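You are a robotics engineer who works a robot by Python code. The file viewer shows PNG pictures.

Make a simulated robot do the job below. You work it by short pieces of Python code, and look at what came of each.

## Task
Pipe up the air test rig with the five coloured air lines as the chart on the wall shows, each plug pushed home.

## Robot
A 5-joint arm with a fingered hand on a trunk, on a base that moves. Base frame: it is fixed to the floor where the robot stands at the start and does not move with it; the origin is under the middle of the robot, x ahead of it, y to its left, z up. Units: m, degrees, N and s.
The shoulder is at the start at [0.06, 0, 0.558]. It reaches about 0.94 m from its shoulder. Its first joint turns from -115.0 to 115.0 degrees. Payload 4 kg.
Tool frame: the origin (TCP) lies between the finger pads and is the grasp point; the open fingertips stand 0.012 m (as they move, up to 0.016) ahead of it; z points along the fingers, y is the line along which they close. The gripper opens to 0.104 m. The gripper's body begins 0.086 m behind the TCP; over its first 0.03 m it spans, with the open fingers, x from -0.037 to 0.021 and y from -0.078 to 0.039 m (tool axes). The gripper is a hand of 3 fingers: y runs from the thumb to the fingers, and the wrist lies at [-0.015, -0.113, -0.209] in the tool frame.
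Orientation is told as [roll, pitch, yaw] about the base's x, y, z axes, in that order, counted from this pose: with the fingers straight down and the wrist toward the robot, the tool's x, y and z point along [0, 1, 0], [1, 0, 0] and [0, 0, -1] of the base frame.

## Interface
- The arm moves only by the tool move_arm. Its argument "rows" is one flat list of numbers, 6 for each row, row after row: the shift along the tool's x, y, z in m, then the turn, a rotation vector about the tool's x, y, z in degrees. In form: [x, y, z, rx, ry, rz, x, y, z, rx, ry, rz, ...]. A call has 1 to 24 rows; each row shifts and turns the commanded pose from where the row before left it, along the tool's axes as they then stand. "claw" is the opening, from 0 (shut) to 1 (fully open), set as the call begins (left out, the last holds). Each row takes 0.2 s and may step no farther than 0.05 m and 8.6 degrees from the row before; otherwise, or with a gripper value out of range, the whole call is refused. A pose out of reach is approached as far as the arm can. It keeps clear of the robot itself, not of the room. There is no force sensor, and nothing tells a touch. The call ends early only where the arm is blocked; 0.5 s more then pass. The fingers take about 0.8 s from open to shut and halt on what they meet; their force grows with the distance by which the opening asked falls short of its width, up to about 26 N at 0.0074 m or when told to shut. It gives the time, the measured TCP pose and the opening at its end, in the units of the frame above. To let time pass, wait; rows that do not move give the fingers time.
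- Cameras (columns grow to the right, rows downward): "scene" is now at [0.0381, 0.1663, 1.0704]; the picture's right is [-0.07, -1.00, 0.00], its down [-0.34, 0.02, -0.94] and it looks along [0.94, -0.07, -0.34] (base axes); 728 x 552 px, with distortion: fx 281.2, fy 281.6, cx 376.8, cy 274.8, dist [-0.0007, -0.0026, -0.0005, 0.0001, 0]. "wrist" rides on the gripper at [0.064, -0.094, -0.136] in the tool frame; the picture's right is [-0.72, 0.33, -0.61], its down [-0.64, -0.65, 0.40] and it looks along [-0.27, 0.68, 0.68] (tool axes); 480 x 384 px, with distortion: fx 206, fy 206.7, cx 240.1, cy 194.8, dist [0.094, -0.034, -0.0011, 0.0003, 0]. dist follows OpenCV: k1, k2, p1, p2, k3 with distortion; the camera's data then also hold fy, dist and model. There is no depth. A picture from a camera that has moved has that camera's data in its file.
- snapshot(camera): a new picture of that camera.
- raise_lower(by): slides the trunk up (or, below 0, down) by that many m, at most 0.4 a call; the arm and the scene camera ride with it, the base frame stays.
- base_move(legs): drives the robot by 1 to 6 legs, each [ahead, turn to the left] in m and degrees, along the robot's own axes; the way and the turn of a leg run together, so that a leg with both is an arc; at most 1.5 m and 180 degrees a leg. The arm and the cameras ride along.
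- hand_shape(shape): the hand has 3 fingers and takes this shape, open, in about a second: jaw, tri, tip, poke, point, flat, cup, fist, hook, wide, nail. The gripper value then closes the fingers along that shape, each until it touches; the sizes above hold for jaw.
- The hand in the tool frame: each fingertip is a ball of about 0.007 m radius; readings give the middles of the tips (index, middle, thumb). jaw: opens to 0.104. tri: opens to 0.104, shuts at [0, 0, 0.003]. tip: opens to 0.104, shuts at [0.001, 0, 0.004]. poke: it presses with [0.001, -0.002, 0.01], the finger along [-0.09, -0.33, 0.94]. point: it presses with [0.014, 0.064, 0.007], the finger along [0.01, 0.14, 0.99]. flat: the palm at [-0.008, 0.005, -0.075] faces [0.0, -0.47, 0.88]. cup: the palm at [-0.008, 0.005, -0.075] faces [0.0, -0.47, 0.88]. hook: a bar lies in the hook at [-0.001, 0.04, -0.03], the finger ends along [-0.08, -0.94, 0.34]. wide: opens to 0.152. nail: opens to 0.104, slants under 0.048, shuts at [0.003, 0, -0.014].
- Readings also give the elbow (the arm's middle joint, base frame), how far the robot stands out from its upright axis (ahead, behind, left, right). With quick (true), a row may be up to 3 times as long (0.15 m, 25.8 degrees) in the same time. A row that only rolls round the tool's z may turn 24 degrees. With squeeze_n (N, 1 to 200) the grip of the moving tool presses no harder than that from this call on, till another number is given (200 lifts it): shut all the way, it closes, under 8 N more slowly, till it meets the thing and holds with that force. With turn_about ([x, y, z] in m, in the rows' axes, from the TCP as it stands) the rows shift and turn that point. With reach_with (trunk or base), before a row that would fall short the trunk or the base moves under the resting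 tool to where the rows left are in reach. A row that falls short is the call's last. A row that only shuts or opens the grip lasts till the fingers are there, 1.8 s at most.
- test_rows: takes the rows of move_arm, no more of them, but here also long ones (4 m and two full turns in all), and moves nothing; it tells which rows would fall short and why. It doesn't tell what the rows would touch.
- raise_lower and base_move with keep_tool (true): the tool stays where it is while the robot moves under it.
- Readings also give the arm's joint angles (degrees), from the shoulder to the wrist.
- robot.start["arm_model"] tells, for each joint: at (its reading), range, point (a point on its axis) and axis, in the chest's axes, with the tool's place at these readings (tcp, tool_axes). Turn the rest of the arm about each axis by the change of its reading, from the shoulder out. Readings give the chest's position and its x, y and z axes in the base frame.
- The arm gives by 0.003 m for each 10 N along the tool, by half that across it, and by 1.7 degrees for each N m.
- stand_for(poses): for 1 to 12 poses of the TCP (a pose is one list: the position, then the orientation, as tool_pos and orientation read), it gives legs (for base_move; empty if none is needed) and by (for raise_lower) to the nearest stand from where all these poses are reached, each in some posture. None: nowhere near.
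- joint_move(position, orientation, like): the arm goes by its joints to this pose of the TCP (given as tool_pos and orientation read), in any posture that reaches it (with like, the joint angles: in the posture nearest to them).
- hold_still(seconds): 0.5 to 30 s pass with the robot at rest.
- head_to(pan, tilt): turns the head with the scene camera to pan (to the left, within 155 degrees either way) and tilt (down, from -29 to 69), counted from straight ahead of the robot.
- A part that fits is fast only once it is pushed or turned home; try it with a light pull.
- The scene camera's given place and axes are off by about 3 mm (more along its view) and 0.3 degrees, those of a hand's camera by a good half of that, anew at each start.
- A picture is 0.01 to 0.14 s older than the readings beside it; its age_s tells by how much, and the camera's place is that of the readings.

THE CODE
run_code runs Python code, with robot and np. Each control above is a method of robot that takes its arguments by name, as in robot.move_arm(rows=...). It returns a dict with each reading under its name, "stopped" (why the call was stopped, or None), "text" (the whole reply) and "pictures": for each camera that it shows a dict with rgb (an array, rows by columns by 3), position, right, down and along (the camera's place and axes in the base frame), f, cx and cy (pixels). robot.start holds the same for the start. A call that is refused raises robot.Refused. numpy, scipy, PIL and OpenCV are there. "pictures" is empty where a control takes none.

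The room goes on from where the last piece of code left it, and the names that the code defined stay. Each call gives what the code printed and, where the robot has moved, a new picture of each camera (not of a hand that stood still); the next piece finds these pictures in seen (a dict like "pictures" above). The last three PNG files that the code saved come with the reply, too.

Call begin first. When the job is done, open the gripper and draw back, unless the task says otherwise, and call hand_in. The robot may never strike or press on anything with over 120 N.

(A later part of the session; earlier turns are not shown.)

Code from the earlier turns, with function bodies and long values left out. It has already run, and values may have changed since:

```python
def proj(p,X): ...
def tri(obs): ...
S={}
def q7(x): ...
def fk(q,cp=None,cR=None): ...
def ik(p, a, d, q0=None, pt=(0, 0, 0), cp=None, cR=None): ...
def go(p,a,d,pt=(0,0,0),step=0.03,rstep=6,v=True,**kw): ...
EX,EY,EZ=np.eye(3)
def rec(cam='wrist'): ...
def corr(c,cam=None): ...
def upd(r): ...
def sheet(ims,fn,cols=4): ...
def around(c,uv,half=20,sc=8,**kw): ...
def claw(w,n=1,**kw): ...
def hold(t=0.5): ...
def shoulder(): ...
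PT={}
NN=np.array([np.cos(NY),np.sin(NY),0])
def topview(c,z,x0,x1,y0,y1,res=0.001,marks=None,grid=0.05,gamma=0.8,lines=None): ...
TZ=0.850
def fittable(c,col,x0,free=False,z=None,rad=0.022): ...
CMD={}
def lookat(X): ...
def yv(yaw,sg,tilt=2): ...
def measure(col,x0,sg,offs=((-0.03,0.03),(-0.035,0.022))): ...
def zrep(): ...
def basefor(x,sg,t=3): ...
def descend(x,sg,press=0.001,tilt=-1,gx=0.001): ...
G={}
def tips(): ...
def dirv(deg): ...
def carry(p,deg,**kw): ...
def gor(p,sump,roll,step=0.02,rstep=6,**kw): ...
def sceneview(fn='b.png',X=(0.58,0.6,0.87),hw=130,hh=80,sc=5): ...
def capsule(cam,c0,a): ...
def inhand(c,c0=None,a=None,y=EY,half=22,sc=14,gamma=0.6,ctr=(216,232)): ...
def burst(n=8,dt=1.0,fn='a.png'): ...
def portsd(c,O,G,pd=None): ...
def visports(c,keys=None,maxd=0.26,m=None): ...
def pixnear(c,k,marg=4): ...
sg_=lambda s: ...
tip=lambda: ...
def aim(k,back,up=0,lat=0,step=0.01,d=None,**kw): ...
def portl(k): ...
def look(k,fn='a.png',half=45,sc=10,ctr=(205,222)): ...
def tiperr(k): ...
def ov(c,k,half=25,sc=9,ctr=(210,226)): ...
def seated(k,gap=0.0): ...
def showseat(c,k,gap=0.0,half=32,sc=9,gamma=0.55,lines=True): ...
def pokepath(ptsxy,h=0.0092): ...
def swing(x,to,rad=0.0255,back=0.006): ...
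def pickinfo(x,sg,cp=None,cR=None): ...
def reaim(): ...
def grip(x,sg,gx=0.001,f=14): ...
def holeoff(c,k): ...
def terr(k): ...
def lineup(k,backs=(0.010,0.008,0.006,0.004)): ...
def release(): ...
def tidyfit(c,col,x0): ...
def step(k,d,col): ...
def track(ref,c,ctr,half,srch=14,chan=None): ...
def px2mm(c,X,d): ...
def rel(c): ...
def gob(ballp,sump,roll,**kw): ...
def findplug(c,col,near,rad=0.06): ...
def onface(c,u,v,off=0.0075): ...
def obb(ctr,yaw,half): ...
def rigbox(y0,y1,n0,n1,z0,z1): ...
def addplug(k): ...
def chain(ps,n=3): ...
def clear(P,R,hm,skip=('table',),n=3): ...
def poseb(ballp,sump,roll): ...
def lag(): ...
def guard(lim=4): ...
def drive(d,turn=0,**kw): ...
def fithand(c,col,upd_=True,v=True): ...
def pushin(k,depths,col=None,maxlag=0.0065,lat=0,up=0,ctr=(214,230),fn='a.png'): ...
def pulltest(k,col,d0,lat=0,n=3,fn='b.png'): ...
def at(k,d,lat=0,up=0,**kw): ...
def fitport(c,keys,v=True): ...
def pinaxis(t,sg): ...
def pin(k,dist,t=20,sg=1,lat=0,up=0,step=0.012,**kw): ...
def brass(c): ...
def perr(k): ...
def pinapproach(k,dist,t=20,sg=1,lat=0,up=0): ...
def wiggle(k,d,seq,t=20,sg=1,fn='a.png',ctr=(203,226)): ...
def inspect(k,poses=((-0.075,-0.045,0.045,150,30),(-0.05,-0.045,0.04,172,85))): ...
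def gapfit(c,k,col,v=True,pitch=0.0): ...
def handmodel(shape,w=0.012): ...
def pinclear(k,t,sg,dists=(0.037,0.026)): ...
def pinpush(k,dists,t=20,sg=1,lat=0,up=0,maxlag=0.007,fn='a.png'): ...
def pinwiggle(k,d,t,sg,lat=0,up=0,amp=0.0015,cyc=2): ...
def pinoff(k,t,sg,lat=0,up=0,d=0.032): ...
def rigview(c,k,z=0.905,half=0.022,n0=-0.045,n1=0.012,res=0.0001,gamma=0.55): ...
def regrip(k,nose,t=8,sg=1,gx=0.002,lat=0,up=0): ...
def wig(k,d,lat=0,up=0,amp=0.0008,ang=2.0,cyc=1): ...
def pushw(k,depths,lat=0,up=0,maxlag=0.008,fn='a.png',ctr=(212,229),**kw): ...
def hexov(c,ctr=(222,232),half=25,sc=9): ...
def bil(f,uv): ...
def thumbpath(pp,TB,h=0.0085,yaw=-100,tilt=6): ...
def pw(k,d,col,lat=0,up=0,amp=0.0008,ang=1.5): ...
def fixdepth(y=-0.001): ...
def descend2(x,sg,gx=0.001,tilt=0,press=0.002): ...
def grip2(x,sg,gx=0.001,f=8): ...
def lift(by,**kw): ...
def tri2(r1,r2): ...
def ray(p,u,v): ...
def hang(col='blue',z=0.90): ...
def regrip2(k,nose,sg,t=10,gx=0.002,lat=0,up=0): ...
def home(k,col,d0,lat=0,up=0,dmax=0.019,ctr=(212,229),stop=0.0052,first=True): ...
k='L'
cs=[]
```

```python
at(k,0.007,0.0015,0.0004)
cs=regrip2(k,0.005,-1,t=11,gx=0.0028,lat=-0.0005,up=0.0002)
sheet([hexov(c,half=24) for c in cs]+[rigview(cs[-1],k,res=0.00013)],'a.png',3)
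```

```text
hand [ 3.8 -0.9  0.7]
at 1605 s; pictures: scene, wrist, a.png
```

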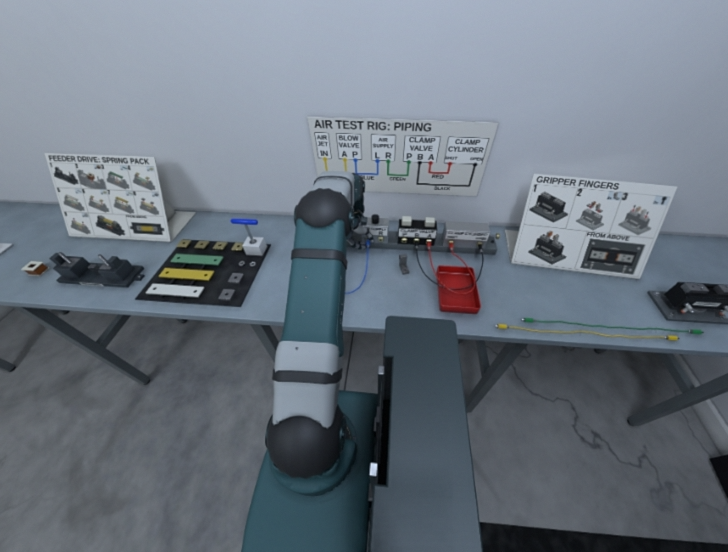

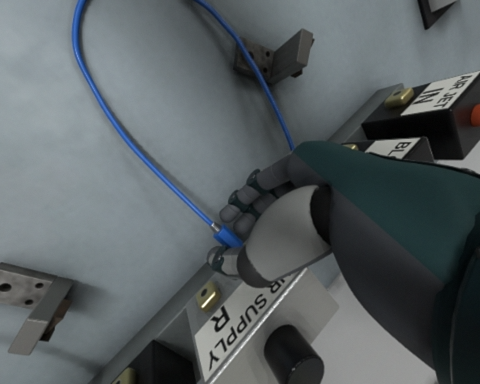

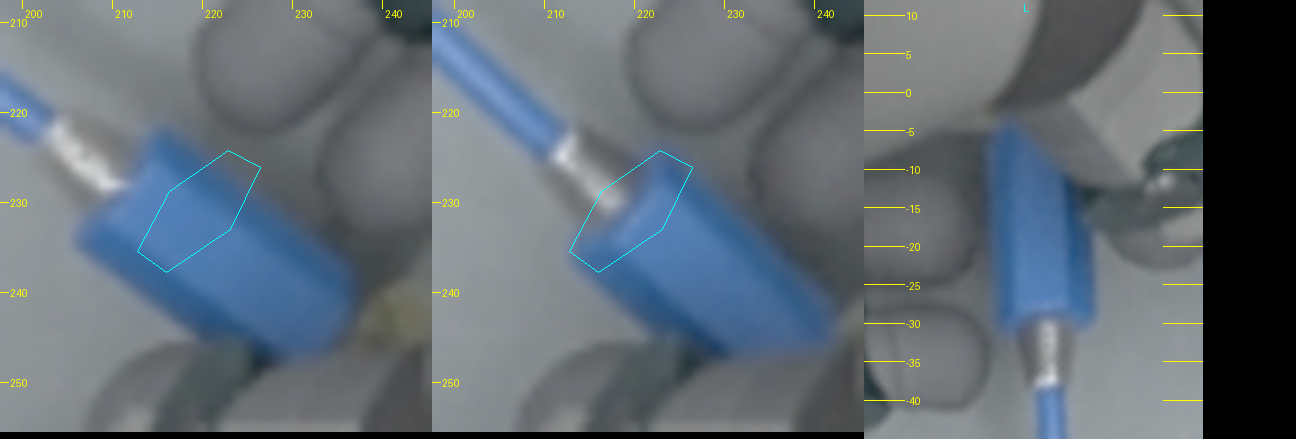

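```python
at(k,0.0055,-0.0003,0.0002)
dl=home(k,'blue',0.0075,lat=0.0001,up=0.0002,ctr=(222,232))
```

```text
open 0.006 [[6.9, 10.0, 3.8], [-7.8, 9.6, 3.1], [0.3, -12.0, 2.5]]
want 7.5 got [ 5.5  0.6 -0.4] lag 2.0 slip -3.4 lat 1.0 turn -1.5 => nose 2.2 open 0.0057 [[6.5, 11.0, 5.1], [-8.7, 9.9, 4.2], [0.3, -12.0, 2.5]]
want 9.5 got [ 7.1  0.4 -0.2] lag 2.4 slip -3.8 lat 1.4 turn -1.9 => nose 3.2 open 0.0063 [[8.8, 10.4, 5.0], [-10.6, 8.8, 3.0], [-0.3, -12.7, 3.5]]
want 11.5 got [6.6 0.2 0.6] lag 4.9 slip -3.7 lat 1.7 turn -2.2 => nose 3.0 open 0.0054 [[6.9, 10.4, 5.0], [-10.2, 10.8, 3.0], [-0.8, -12.0, 3.3]]
want 13.5 got [ 8.2 -0.8  2.6] lag 5.3 slip -3.0 lat 1.8 turn -3.0 => nose 5.2 open 0.0047 [[7.4, 9.4, 4.5], [-9.8, 10.9, 3.4], [-2.1, -12.0, 3.0]]
at 1623 s; pictures: scene, wrist, a.png
```

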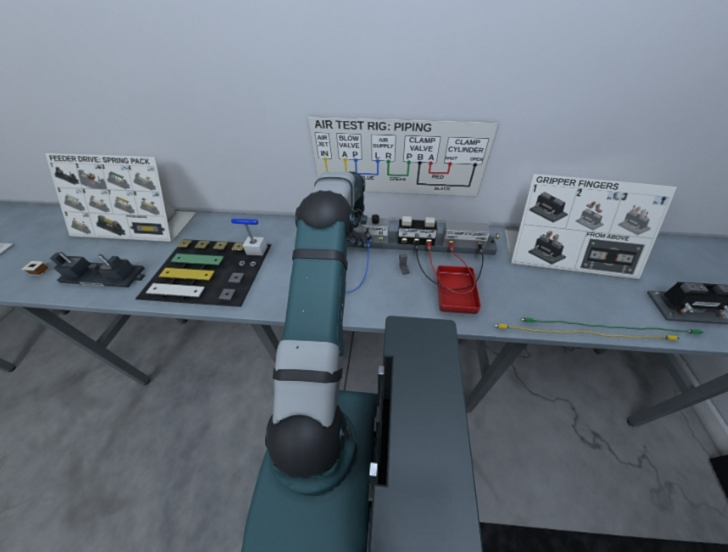

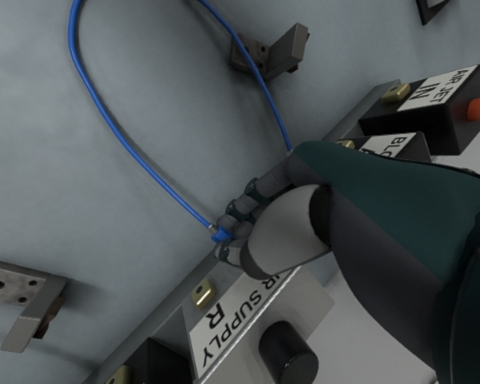

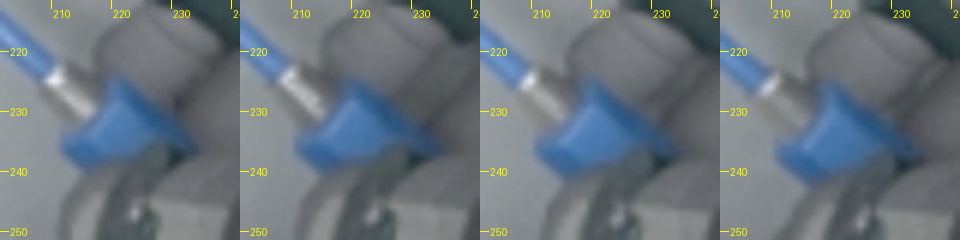

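```python
c0=S['c'];at(k,0.009,0.0001,0.0002);m,cm=terr(k);print(m,cm);c1=S['c']
sheet([rigview(c,k) for c in (c0,c1)]+[around(c,proj(c,PT['R']),20,10,gamma=0.6,lines=[proj(c,l) for l in portl('R')]) for c in (c0,c1)],'a.png',4)
```

```text
[ 0.0077 -0.0006  0.0014] [ 0.0081 -0.0004 -0.0007]
at 1625 s; pictures: scene, wrist, a.png
```

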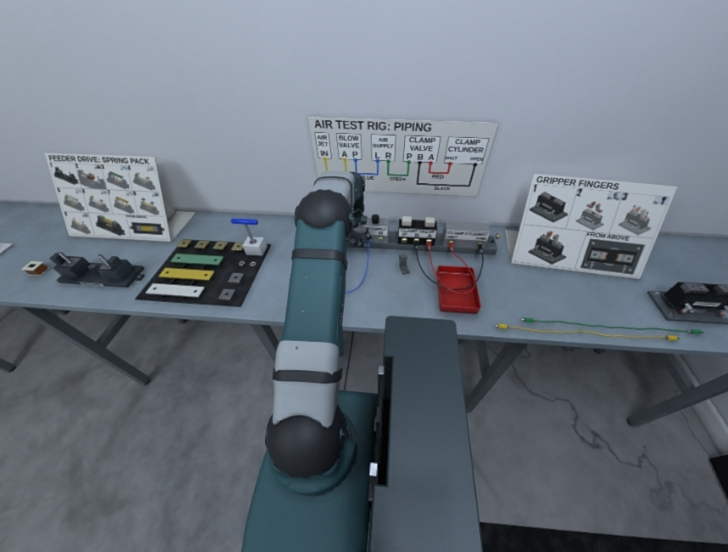

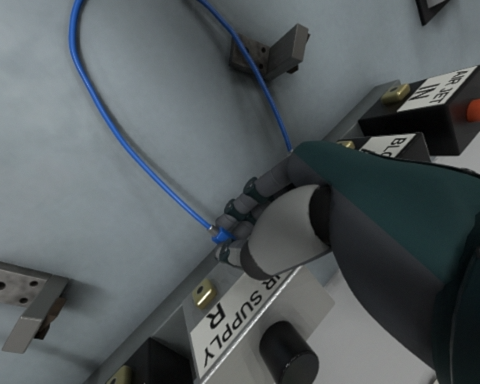

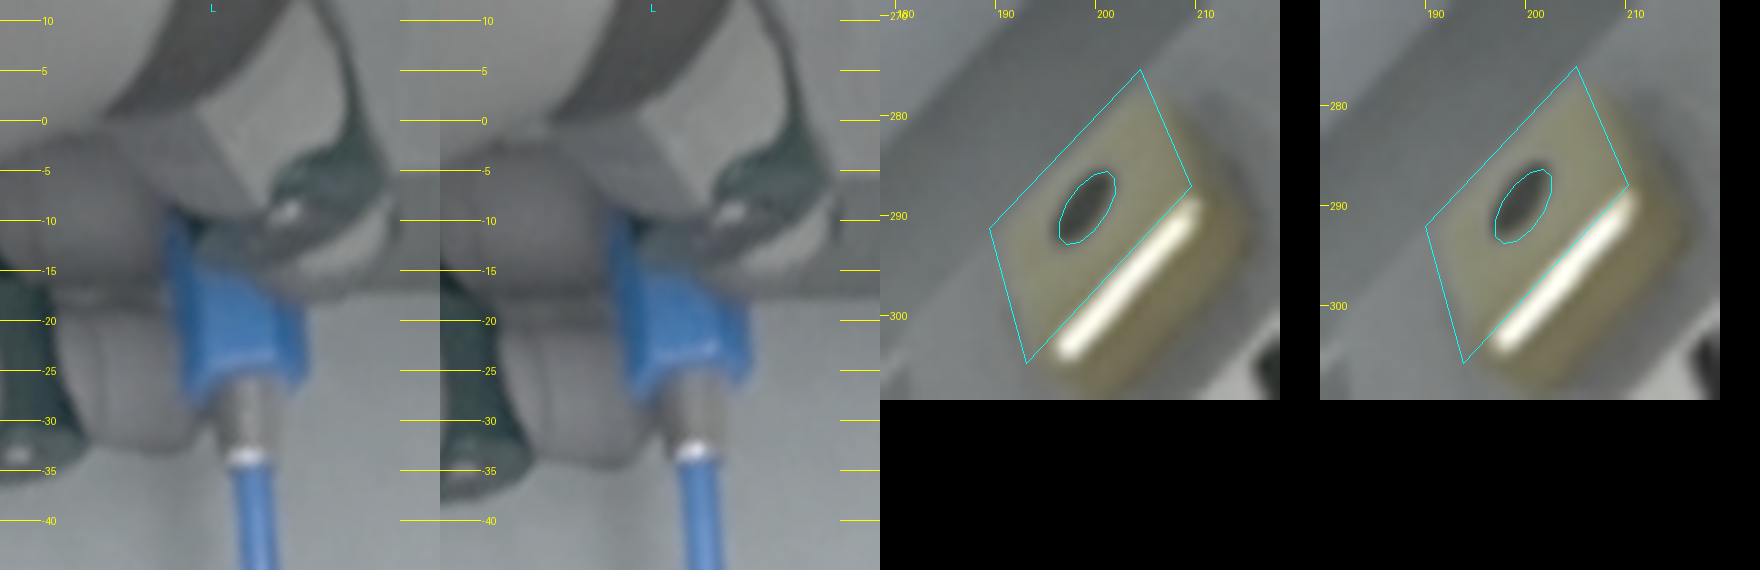

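```python
cs=[]
at(k,0.008,0.0013,-0.0012)
for d in (0.009,0.011,0.013):
    c,m,x_=pw(k,d,'blue',lat=0.0013,up=-0.0012,amp=0.0008,ang=2.0);cs.append(c)
    if d-m[0]>0.005: break
sheet([rigview(c,k) for c in cs],'a.png',4)
```

```text
want 9.0 got [7.7 1.6 1.6] lag 1.3 slip -2.4 lat 2.5 turn -3.3 => nose 5.3 open 0.0047 [[7.8, 8.5, 4.1], [-10.0, 9.3, 3.8], [-0.5, -13.6, 3.1]]
want 11.0 got [8.4 2.2 1.3] lag 2.6 slip -3.3 lat 2.5 turn -3.4 => nose 5.1 open 0.0047 [[7.9, 8.5, 4.1], [-10.0, 9.3, 3.8], [-0.5, -13.6, 3.1]]
want 13.0 got [10.1  1.8  0.9] lag 2.9 slip -4.4 lat 2.5 turn -2.5 => nose 5.7 open 0.0057 [[7.9, 8.5, 4.1], [-7.9, 8.0, 3.3], [0.2, -12.7, 2.9]]
at 1636 s; pictures: scene, wrist, a.png
```

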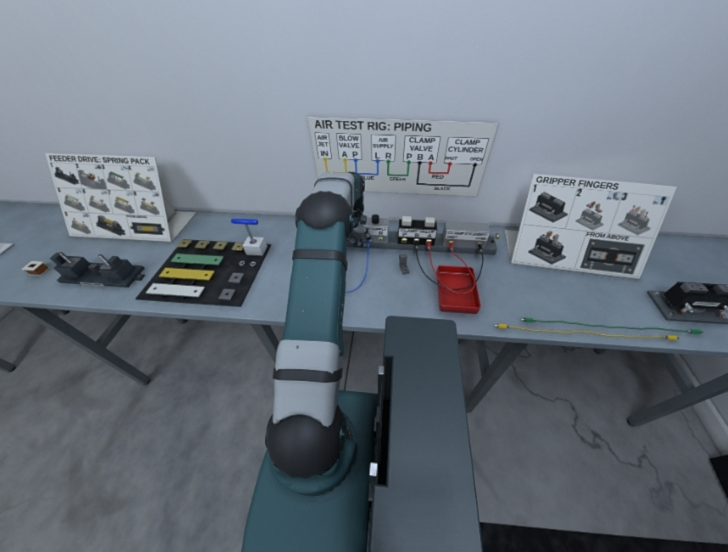

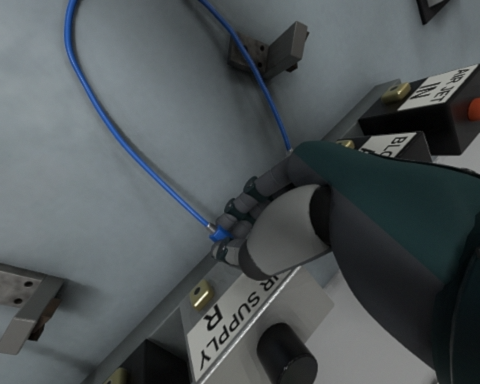

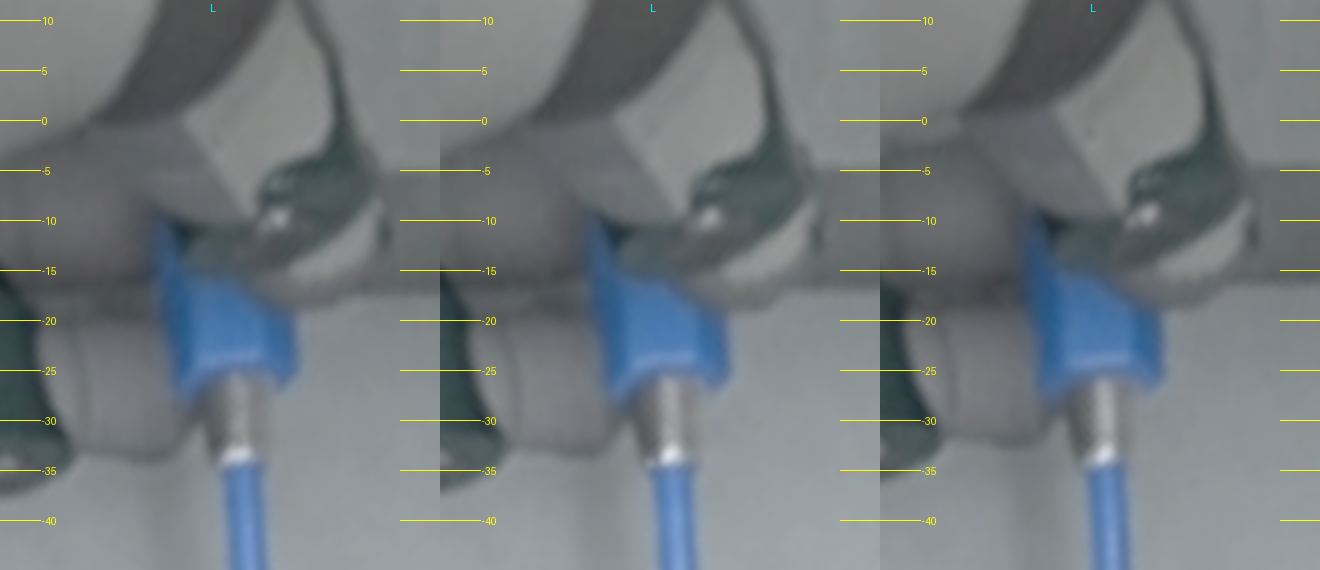

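```python
at(k,0.0105,0.001,0.0005);hold();release();addplug(k)
gor(PT[k]+[-0.05,0.02,0.06],172,-90)
gor([0.62,0.65,1.02],172,-90);gor([0.62,0.62,1.02],172,85,rstep=8)
V=inspect(k,((-0.048,-0.035,0.05,172,85),(-0.048,-0.09,0.05,172,85)))
sheet([rigview(V[0],'bP'),rigview(V[0],'L'),rigview(V[1],'L')],'a.png',3)
```

```text
at 1652 s; pictures: scene, wrist, a.png
```

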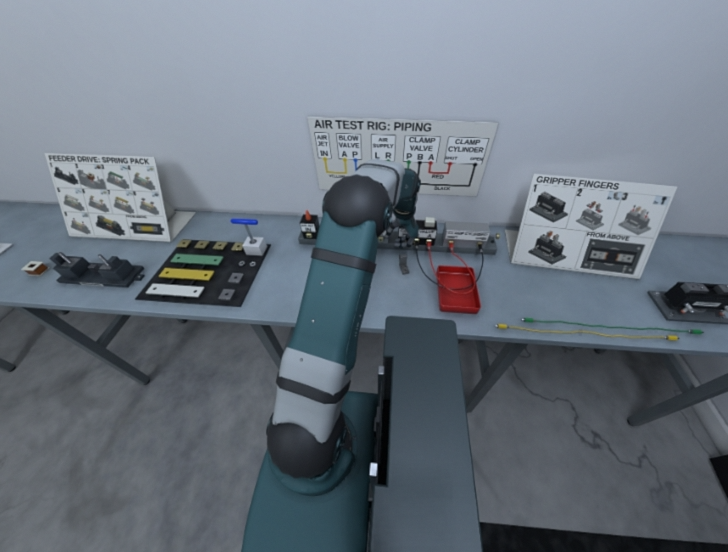

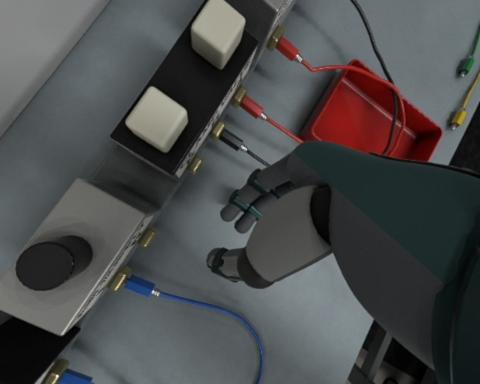

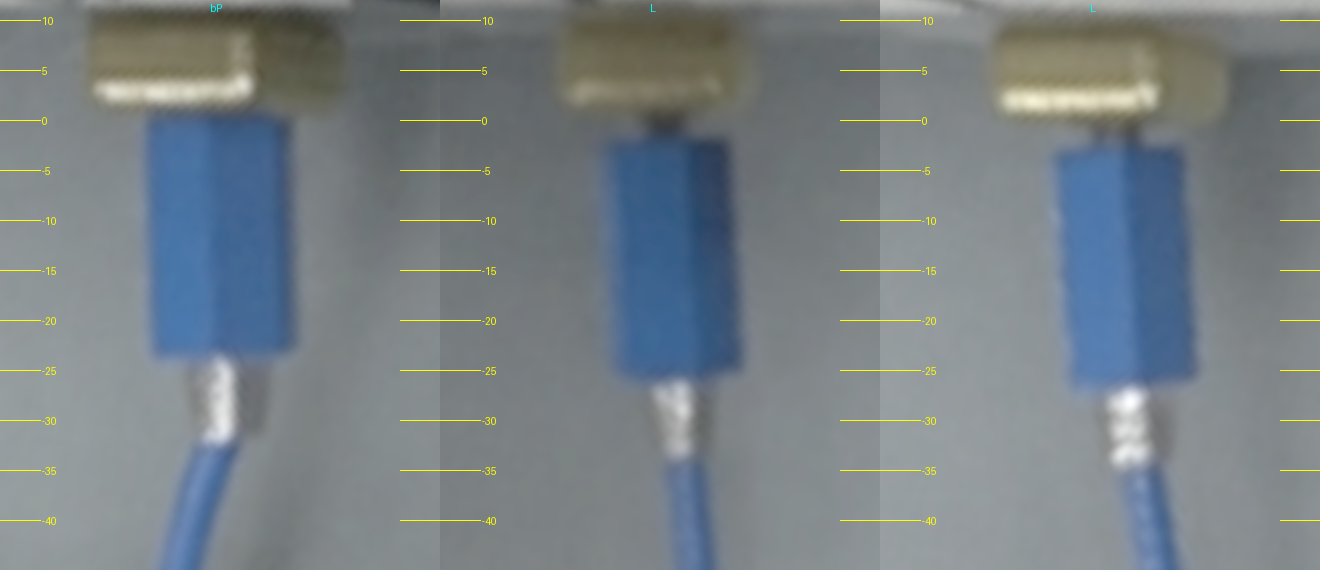

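```python
claw(0.024);regrip(k,0.008,t=13,sg=1,gx=0.0025,lat=-0.0008);c0=S['c']
q,e=ik(PT[k]+NN*0.011,G['a'],NN,q7([90,45,70,50,90]),tip());print(clear(*fk(q)[:2],handmodel('tri',0.008),n=4,skip=('plugL',)))
hexov(c0,ctr=(214,230),half=24).save('b.png')
dl=home(k,'blue',0.010,lat=-0.0006,up=0.0)
```

```text
[('portR', 2.5), ('portL', 4.6), ('blocks', 8.1)]
bias [[-1.3, 0.8, -0.2], [-1.0, 1.0, 1.8], [-1.2, 0.4, 1.1], [-1.6, 0.4, 2.0]]
[('portL', -1.8), ('portR', 0.6), ('blocks', 5.1), ('rail', 17.6)]
open 0.0067 [[9.4, 9.5, 3.2], [-7.5, 10.0, 3.1], [0.1, -11.5, 3.6]]
want 10.0 got [ 8.6 -1.9  1.3] lag 1.4 slip -3.3 lat -1.5 turn -4.3 => nose 5.3 open 0.0065 [[9.4, 9.5, 3.2], [-10.5, 10.1, 3.0], [0.6, -11.9, 3.2]]
want 12.0 got [ 9.6 -1.5  1.5] lag 2.4 slip -4.4 lat -1.6 turn -3.3 => nose 5.3 open 0.0065 [[9.4, 9.5, 3.2], [-10.5, 10.1, 3.0], [-0.9, -12.3, 2.8]]
want 14.0 got [11.8 -1.6  1.2] lag 2.2 slip -5.3 lat -2.0 turn -2.8 => nose 6.5 open 0.0061 [[7.7, 7.8, 3.9], [-10.5, 10.1, 3.0], [-0.9, -12.3, 2.8]]
want 15.5 got [11.6 -1.8  1.2] lag 3.9 slip -4.8 lat -2.0 turn -3.9 => nose 6.8 open 0.0053 [[8.8, 7.4, 4.3], [-8.7, 10.3, 2.9], [-0.1, -11.9, 1.8]]
want 17.0 got [13.2 -2.3  0.8] lag 3.8 slip -6.1 lat -2.1 turn -2.5 => nose 7.1 open 0.006 [[5.9, 7.4, 3.8], [-7.9, 10.5, 3.6], [-1.3, -12.1, 3.7]]
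want 18.5 got [13.5 -1.8  2.3] lag 5.0 slip -6.7 lat -2.3 turn -2.2 => nose 6.9 open 0.006 [[5.9, 7.4, 3.8], [-8.4, 8.9, 3.2], [-1.7, -11.5, 2.9]]
at 1684 s; pictures: scene, wrist, b.png, a.png
```

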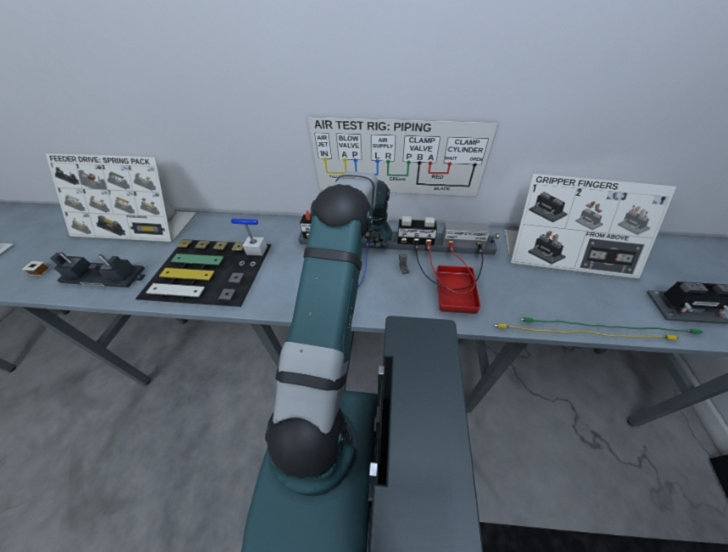

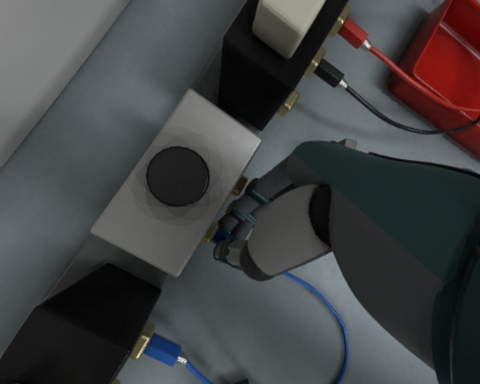

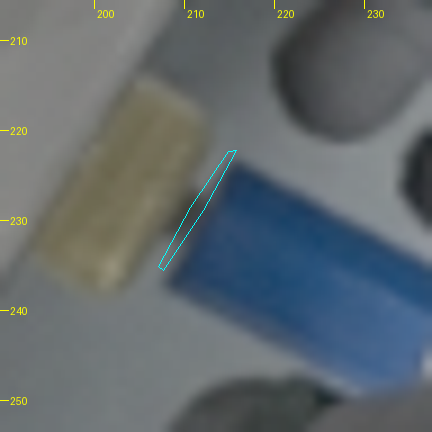

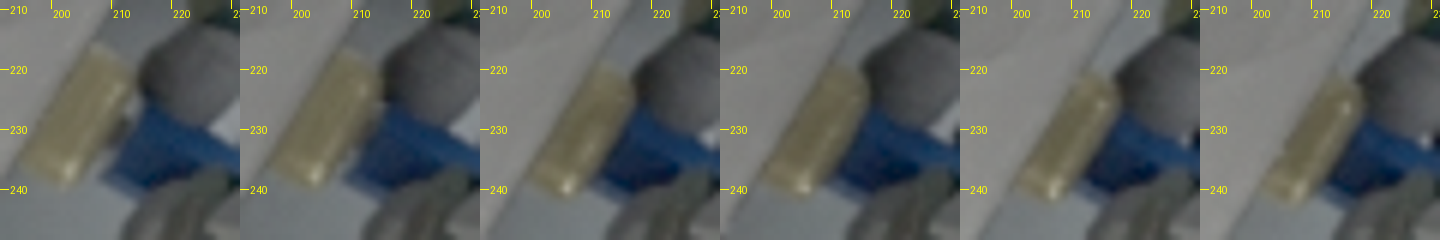

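```python
at(k,0.014,-0.001,0.001);hold();release()
V=inspect(k,((-0.048,-0.035,0.05,172,85),(-0.048,-0.09,0.05,172,85)))
sheet([rigview(V[0],'bP'),rigview(V[0],'L'),rigview(V[1],'L')],'a.png',3)
```

```text
at 1692 s; pictures: scene, wrist, a.png
```

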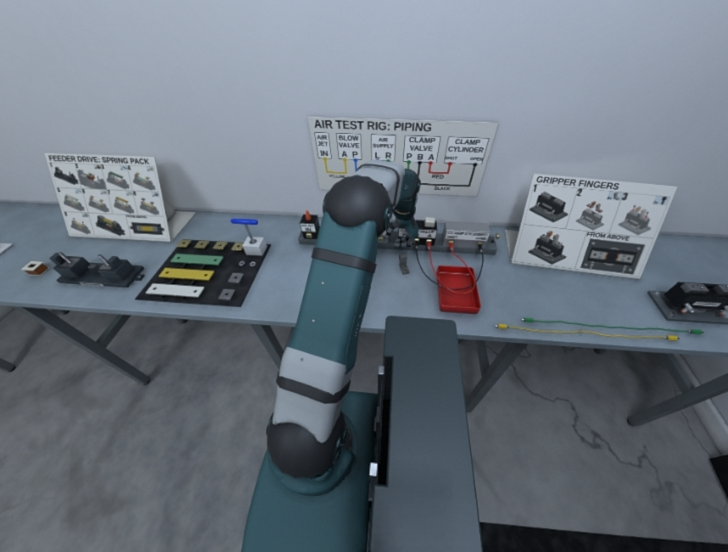

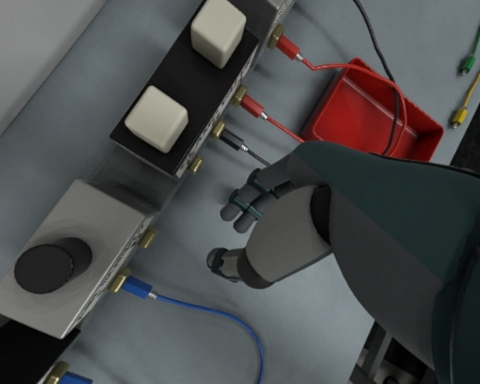

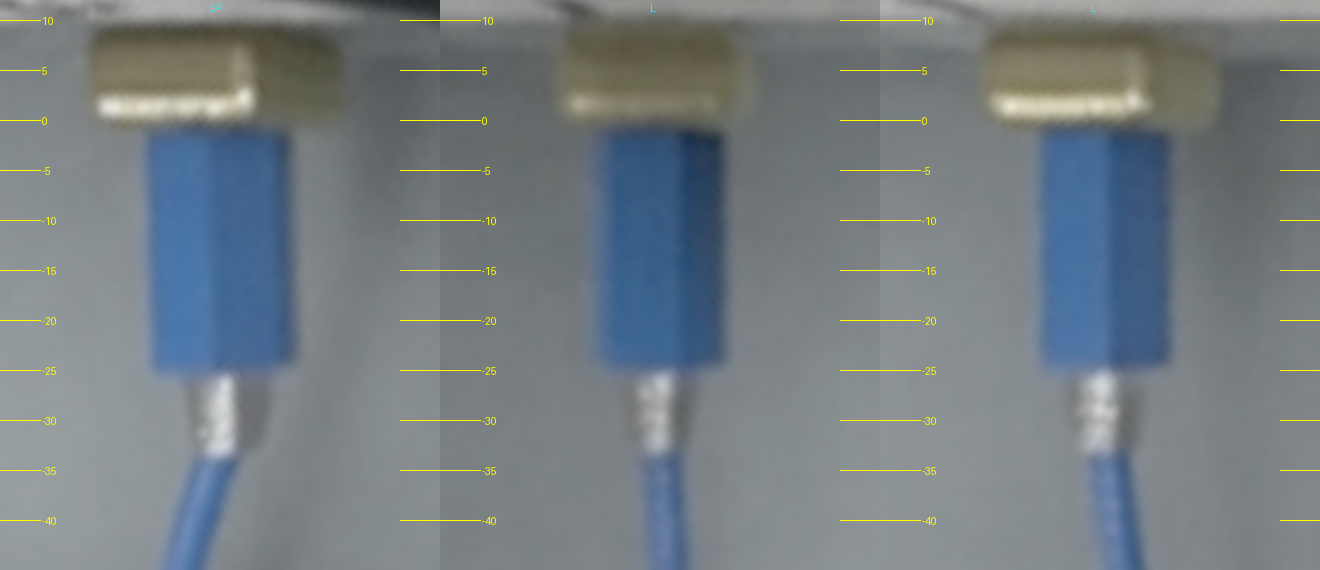

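```python
gor([0.58,0.60,1.02],165,60);gor([0.50,0.62,1.0],146,0)
x=np.array([0.430,0.2035,np.radians(92)]);lift(0.14)
d,info=basefor(x,1,1.0);print(d,info);drive(d);print(shoulder());claw(0.024)
go([0.44,0.175,TZ+0.07],EY,yv(x[2],1,0)[1],(0,0,0.005));hold();c=corr(rec())
X=findplug(c,'yellow',x,0.05);x=fittable(c,'yellow',[X[0],X[1],x[2]]);print(x,np.degrees(x[2]),basefor(x,1,1.0))
topview(c,TZ+0.006,0.36,0.56,0.08,0.32,0.0005,marks=[x[:2]]).save('a.png')
```

```text
[0.0411 0.6284 1.2386]
-0.46359719117050713 (array([ 89.4336,  49.7637,   0.    , 139.8206,   0.    , -45.9176,   1.3467]), 3.667123762366992e-15, np.float64(1.0000000000803748))
[0.0619 0.1595 1.2396]
go err mm [-0.7962 -0.6221  0.6015] deg 0.20 q [ 92.5  36.1 144.5 -38.   -2.4] open 0.0255
[0.4305 0.2022 1.5932] 91.28230698547061 (np.float64(0.009183525094984994), (array([ 90.1009,  49.9543,   0.    , 139.73  ,   0.    , -46.0426,   1.3237]), 6.661856303956696e-15, np.float64(1.0000000002688194)))
at 1706 s; pictures: scene, wrist, a.png
```

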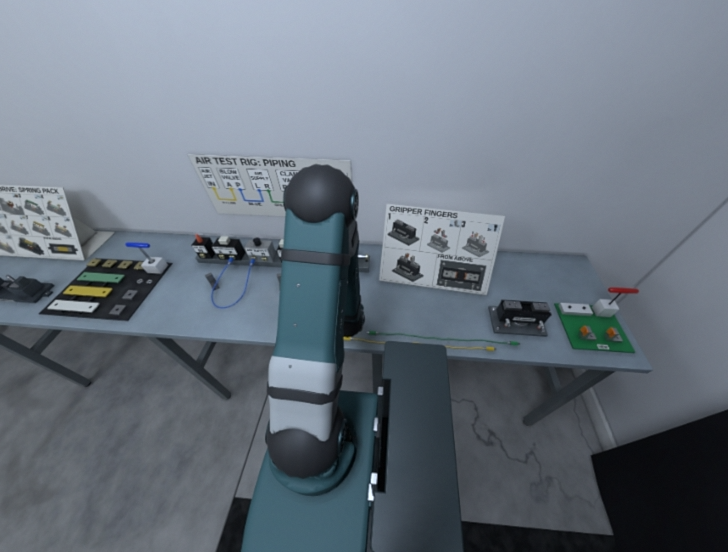

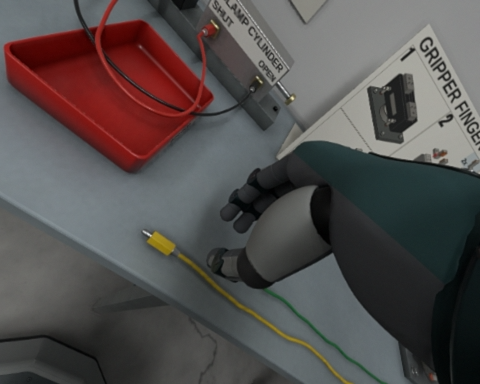

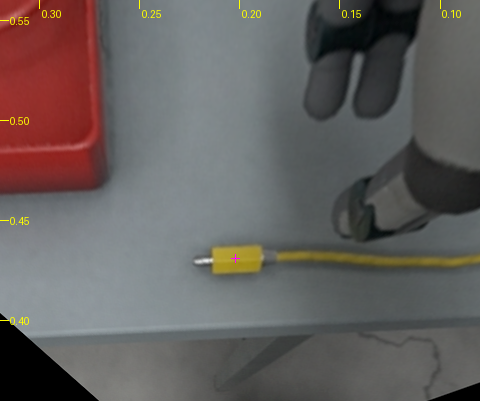

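```python
x=measure('yellow',x,1,offs=((-0.03,0.03),(-0.035,0.022)));print(x,pickinfo(x,1))
grip2(x,1,gx=0.0015);print(G,fithand(S['c'],'yellow',False))
```

```text
fit [0.4308 0.2022] 91.7 read err [-1.6 -0.7  0.2]
fit [0.4304 0.2024] 91.8 read err [-1.8 -0.9  0.8]
[0.4306 0.2023 1.6017] (array([ 88.7898,  49.9966,   0.    , 139.6671,   0.    , -46.0416,   2.3573]), 4.57139791523286e-15, np.float64(1.6136088820231222))
err [-1.1 -1.4  0.8]
at [ 0.5 -0.   0. ] t 1.4
open 0.0069 [[10.8, 8.9, 3.7], [-8.7, 11.7, 4.3], [-1.1, -13.2, 2.7]]
in hand: along 0.5 lat 0.1 turn -2.8 [ 0.002  -0.0009  0.0066] [ 0.9979 -0.0415  0.0506]
{'a': array([0.9997, 0.    , 0.0244]), 'c': array([ 0.0015, -0.001 ,  0.0066]), 'b': array([-0.0013,  0.0007,  0.0012]), 'x0': np.float64(-0.0006059348510478258), 'pb': array([-0.0001, -0.0009, -0.0005])} [ 0.0005  0.0001 -0.0491]
at 1719 s; pictures: scene, wrist, a.png, b.png
```

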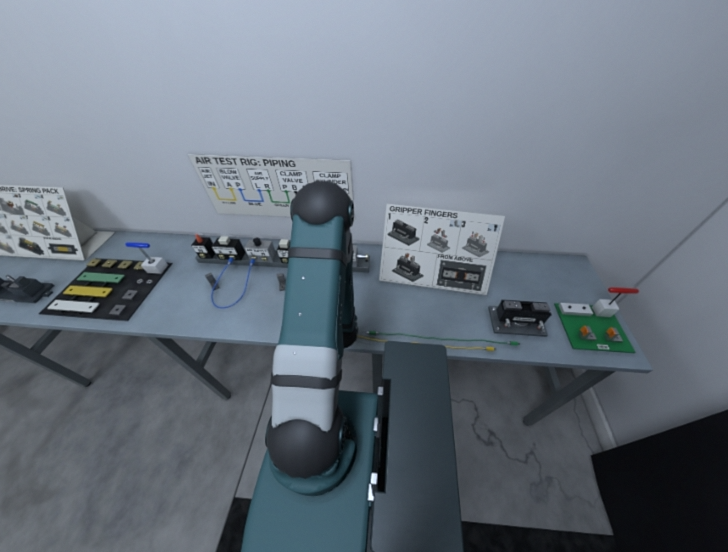

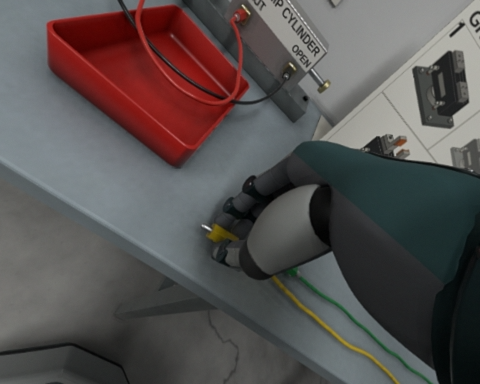

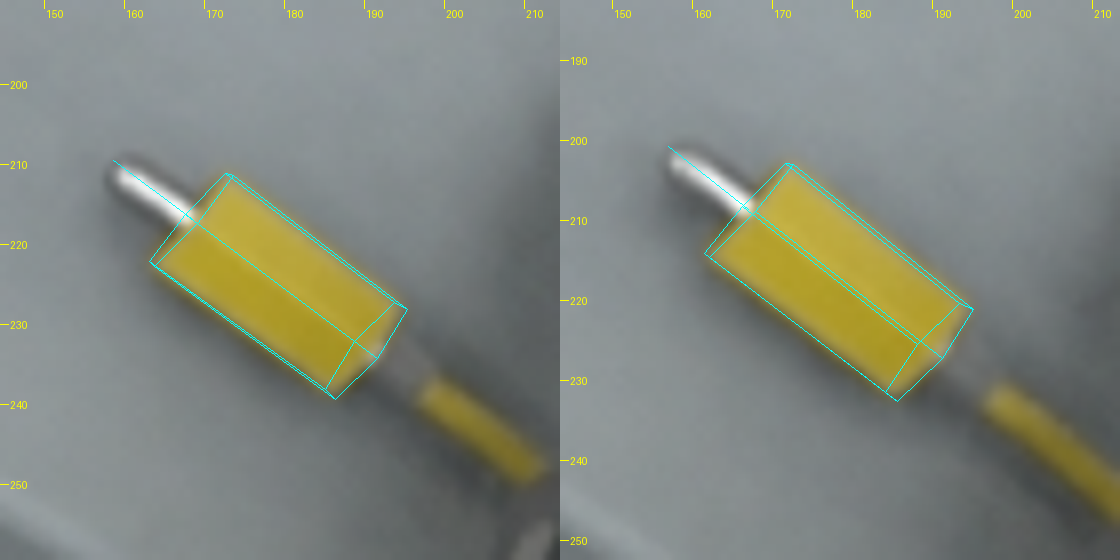

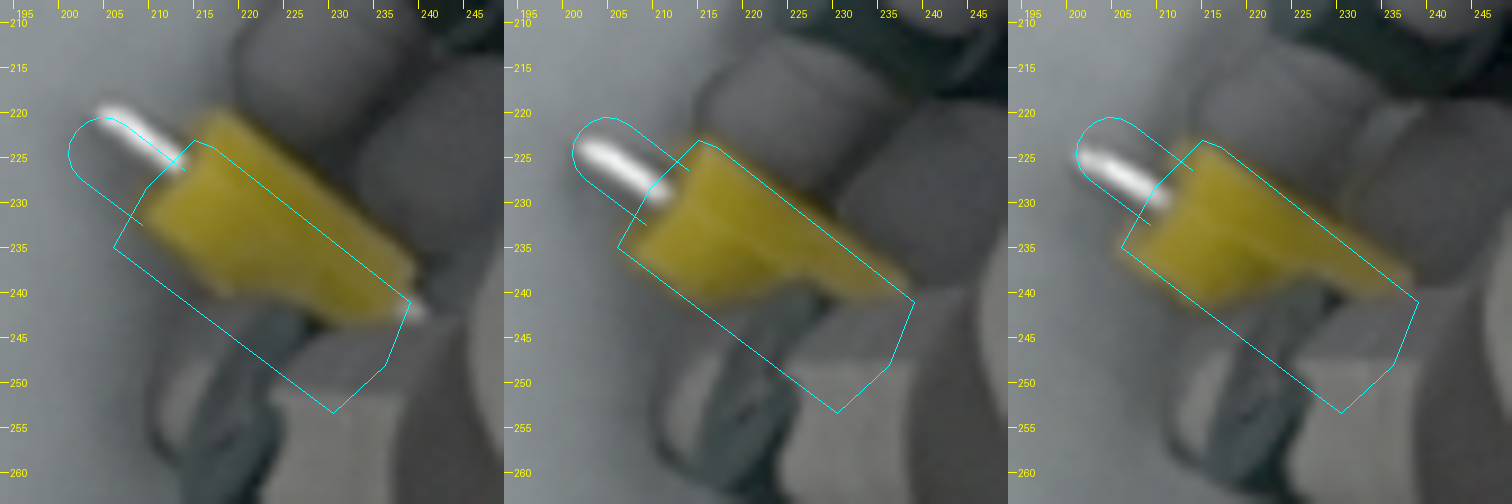

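```python
gor([0.445,0.20,0.95],152,20,step=0.015);gor([0.455,0.19,1.08],158,55,step=0.015);gor([0.46,0.19,1.17],158,75,step=0.012);hold();tips()
lift(0.12);c1=rec('scene');lift(0.11);upd(robot.hold_still(seconds=2.0));tips();print(S['p'])
cS=rec('scene');sheet([around(c,(400,330),90,4,gamma=0.8) for c in (c1,cS)],'a.png',2)
```

```text
open 0.0071 [[8.8, 8.3, 3.9], [-9.1, 11.8, 3.8], [0.1, -13.6, 3.5]]
[0.0631 0.1582 1.3579]
[0.0631 0.1593 1.4691]
open 0.0054 [[8.8, 8.3, 3.9], [-8.5, 11.2, 4.0], [-1.5, -13.3, 3.3]]
[0.4587 0.1916 1.4008]
at 1737 s; pictures: scene, wrist, a.png
```

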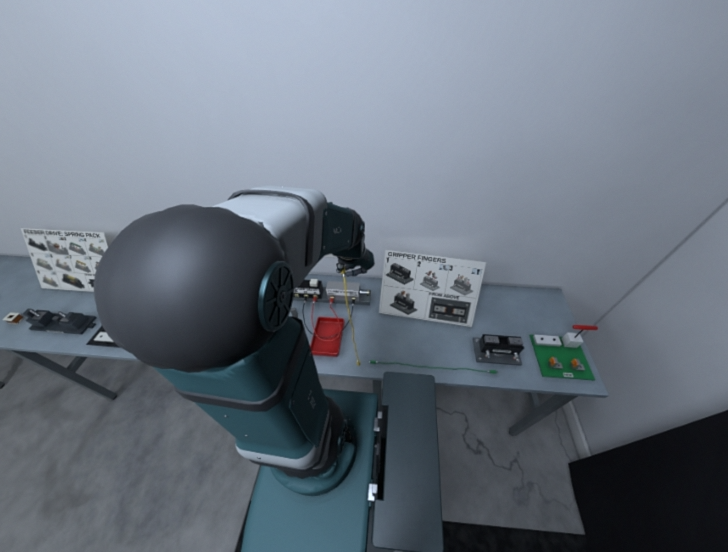

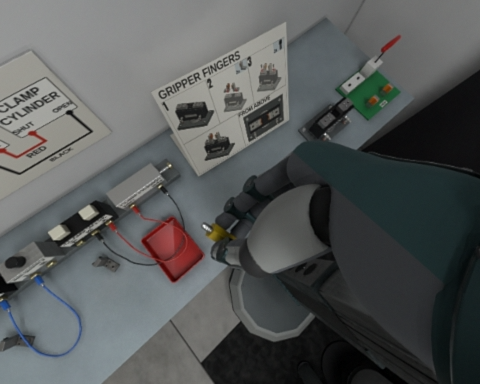

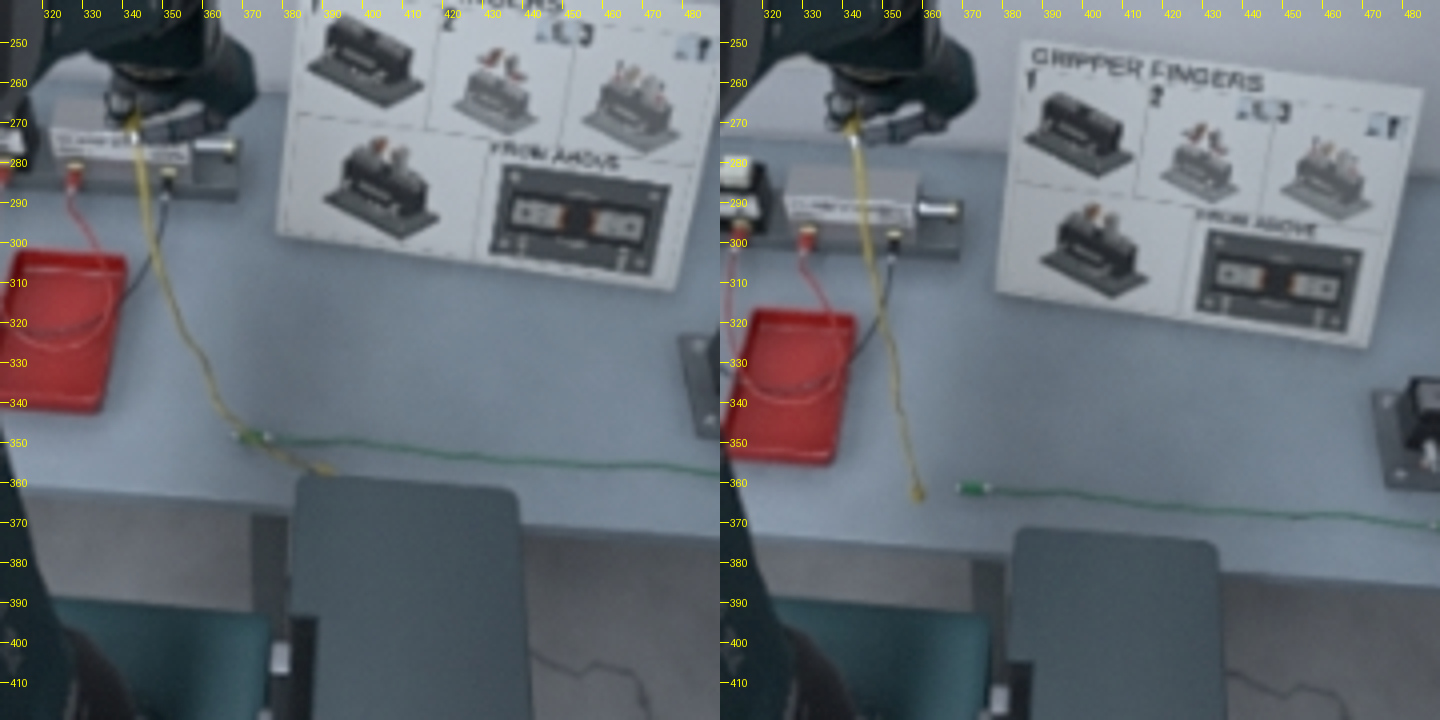

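```python
drive(0.20);drive(0.20);print(shoulder(),S['p'])
gor([0.525,0.53,1.39],125,80,step=0.006);upd(robot.hold_still(seconds=3.0));tips()
cS=rec('scene');cw=corr(rec())
sheet([around(cS,(380,330),50,7,gamma=0.8),around(cw,(310,334),50,7,gamma=0.8)],'a.png',2)
```

```text
[0.0442 0.562  1.4691] [0.4396 0.5959 1.3994]
open 0.0065 [[9.5, 8.8, 4.0], [-8.4, 10.7, 3.0], [0.0, -12.3, 2.2]]
at 1755 s; pictures: scene, wrist, a.png
```

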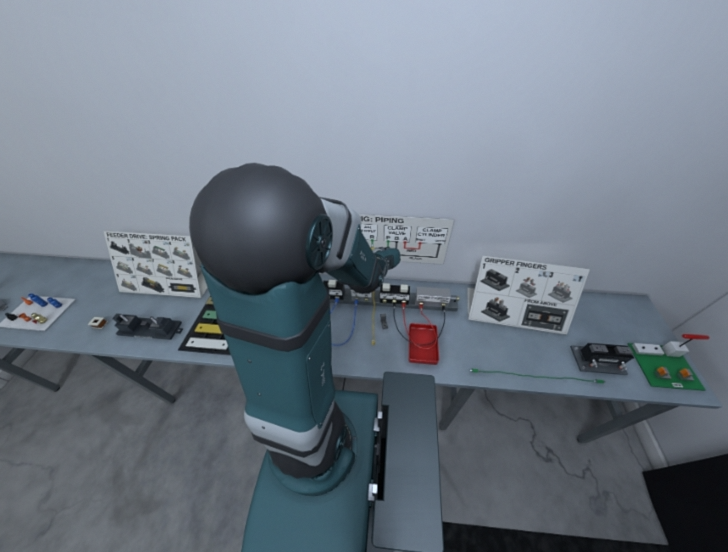

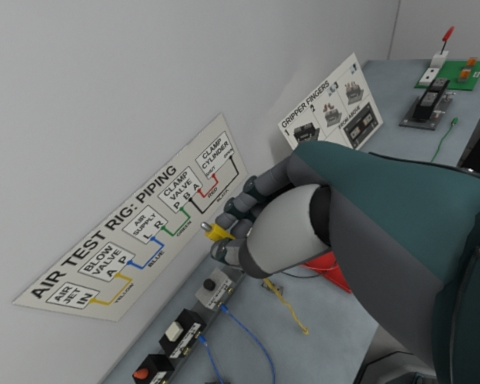

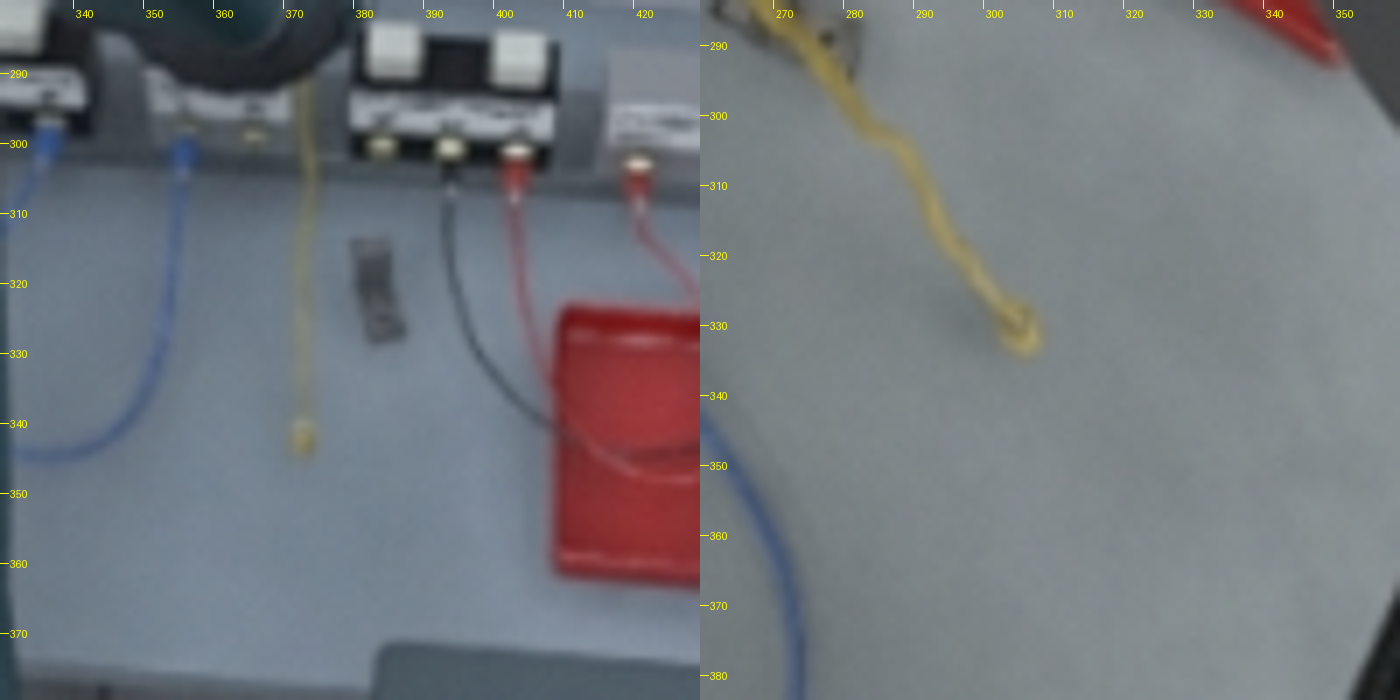

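```python
X,e=tri([(cS,372.8,342.3),(cw,305.3,331)]);print(X,e,S['p'])
p=CMD['p'].copy();p[:2]+=np.array([0.492,0.525])-X[:2];z0=p[2]-(X[2]-0.873);print(p,z0)
gor([p[0],p[1],z0+0.01],128,80,step=0.004);gor([p[0],p[1]+0.01,z0],128,80,step=0.004)
gor([p[0],p[1]+0.06,z0-0.015],128,80,step=0.005)
gor([p[0]-0.01,p[1]+0.14,z0-0.07],130,75,step=0.008);hold();c1=rec('scene')
lift(-0.04);drive(0.07);lift(-0.06);drive(0.07);lift(-0.07);drive(0.06);print(S['p'])
c2=rec('scene')
sheet([topview(cc,TZ+0.004,0.36,0.74,0.4,0.95,0.0008,grid=0.05) for cc in (c1,c2)],'a.png',2)
```

```text
[0.4982 0.5355 0.9172] [0.0013, 0.0013] [0.5238 0.5302 1.3891]
[0.5188 0.5195 1.39  ] 1.345826905871601
[0.0445 0.5622 1.431 ]
[0.0384 0.6337 1.3719]
[0.0349 0.7018 1.3031]
[0.4963 0.861  1.1054]
at 1786 s; pictures: scene, wrist, a.png
```

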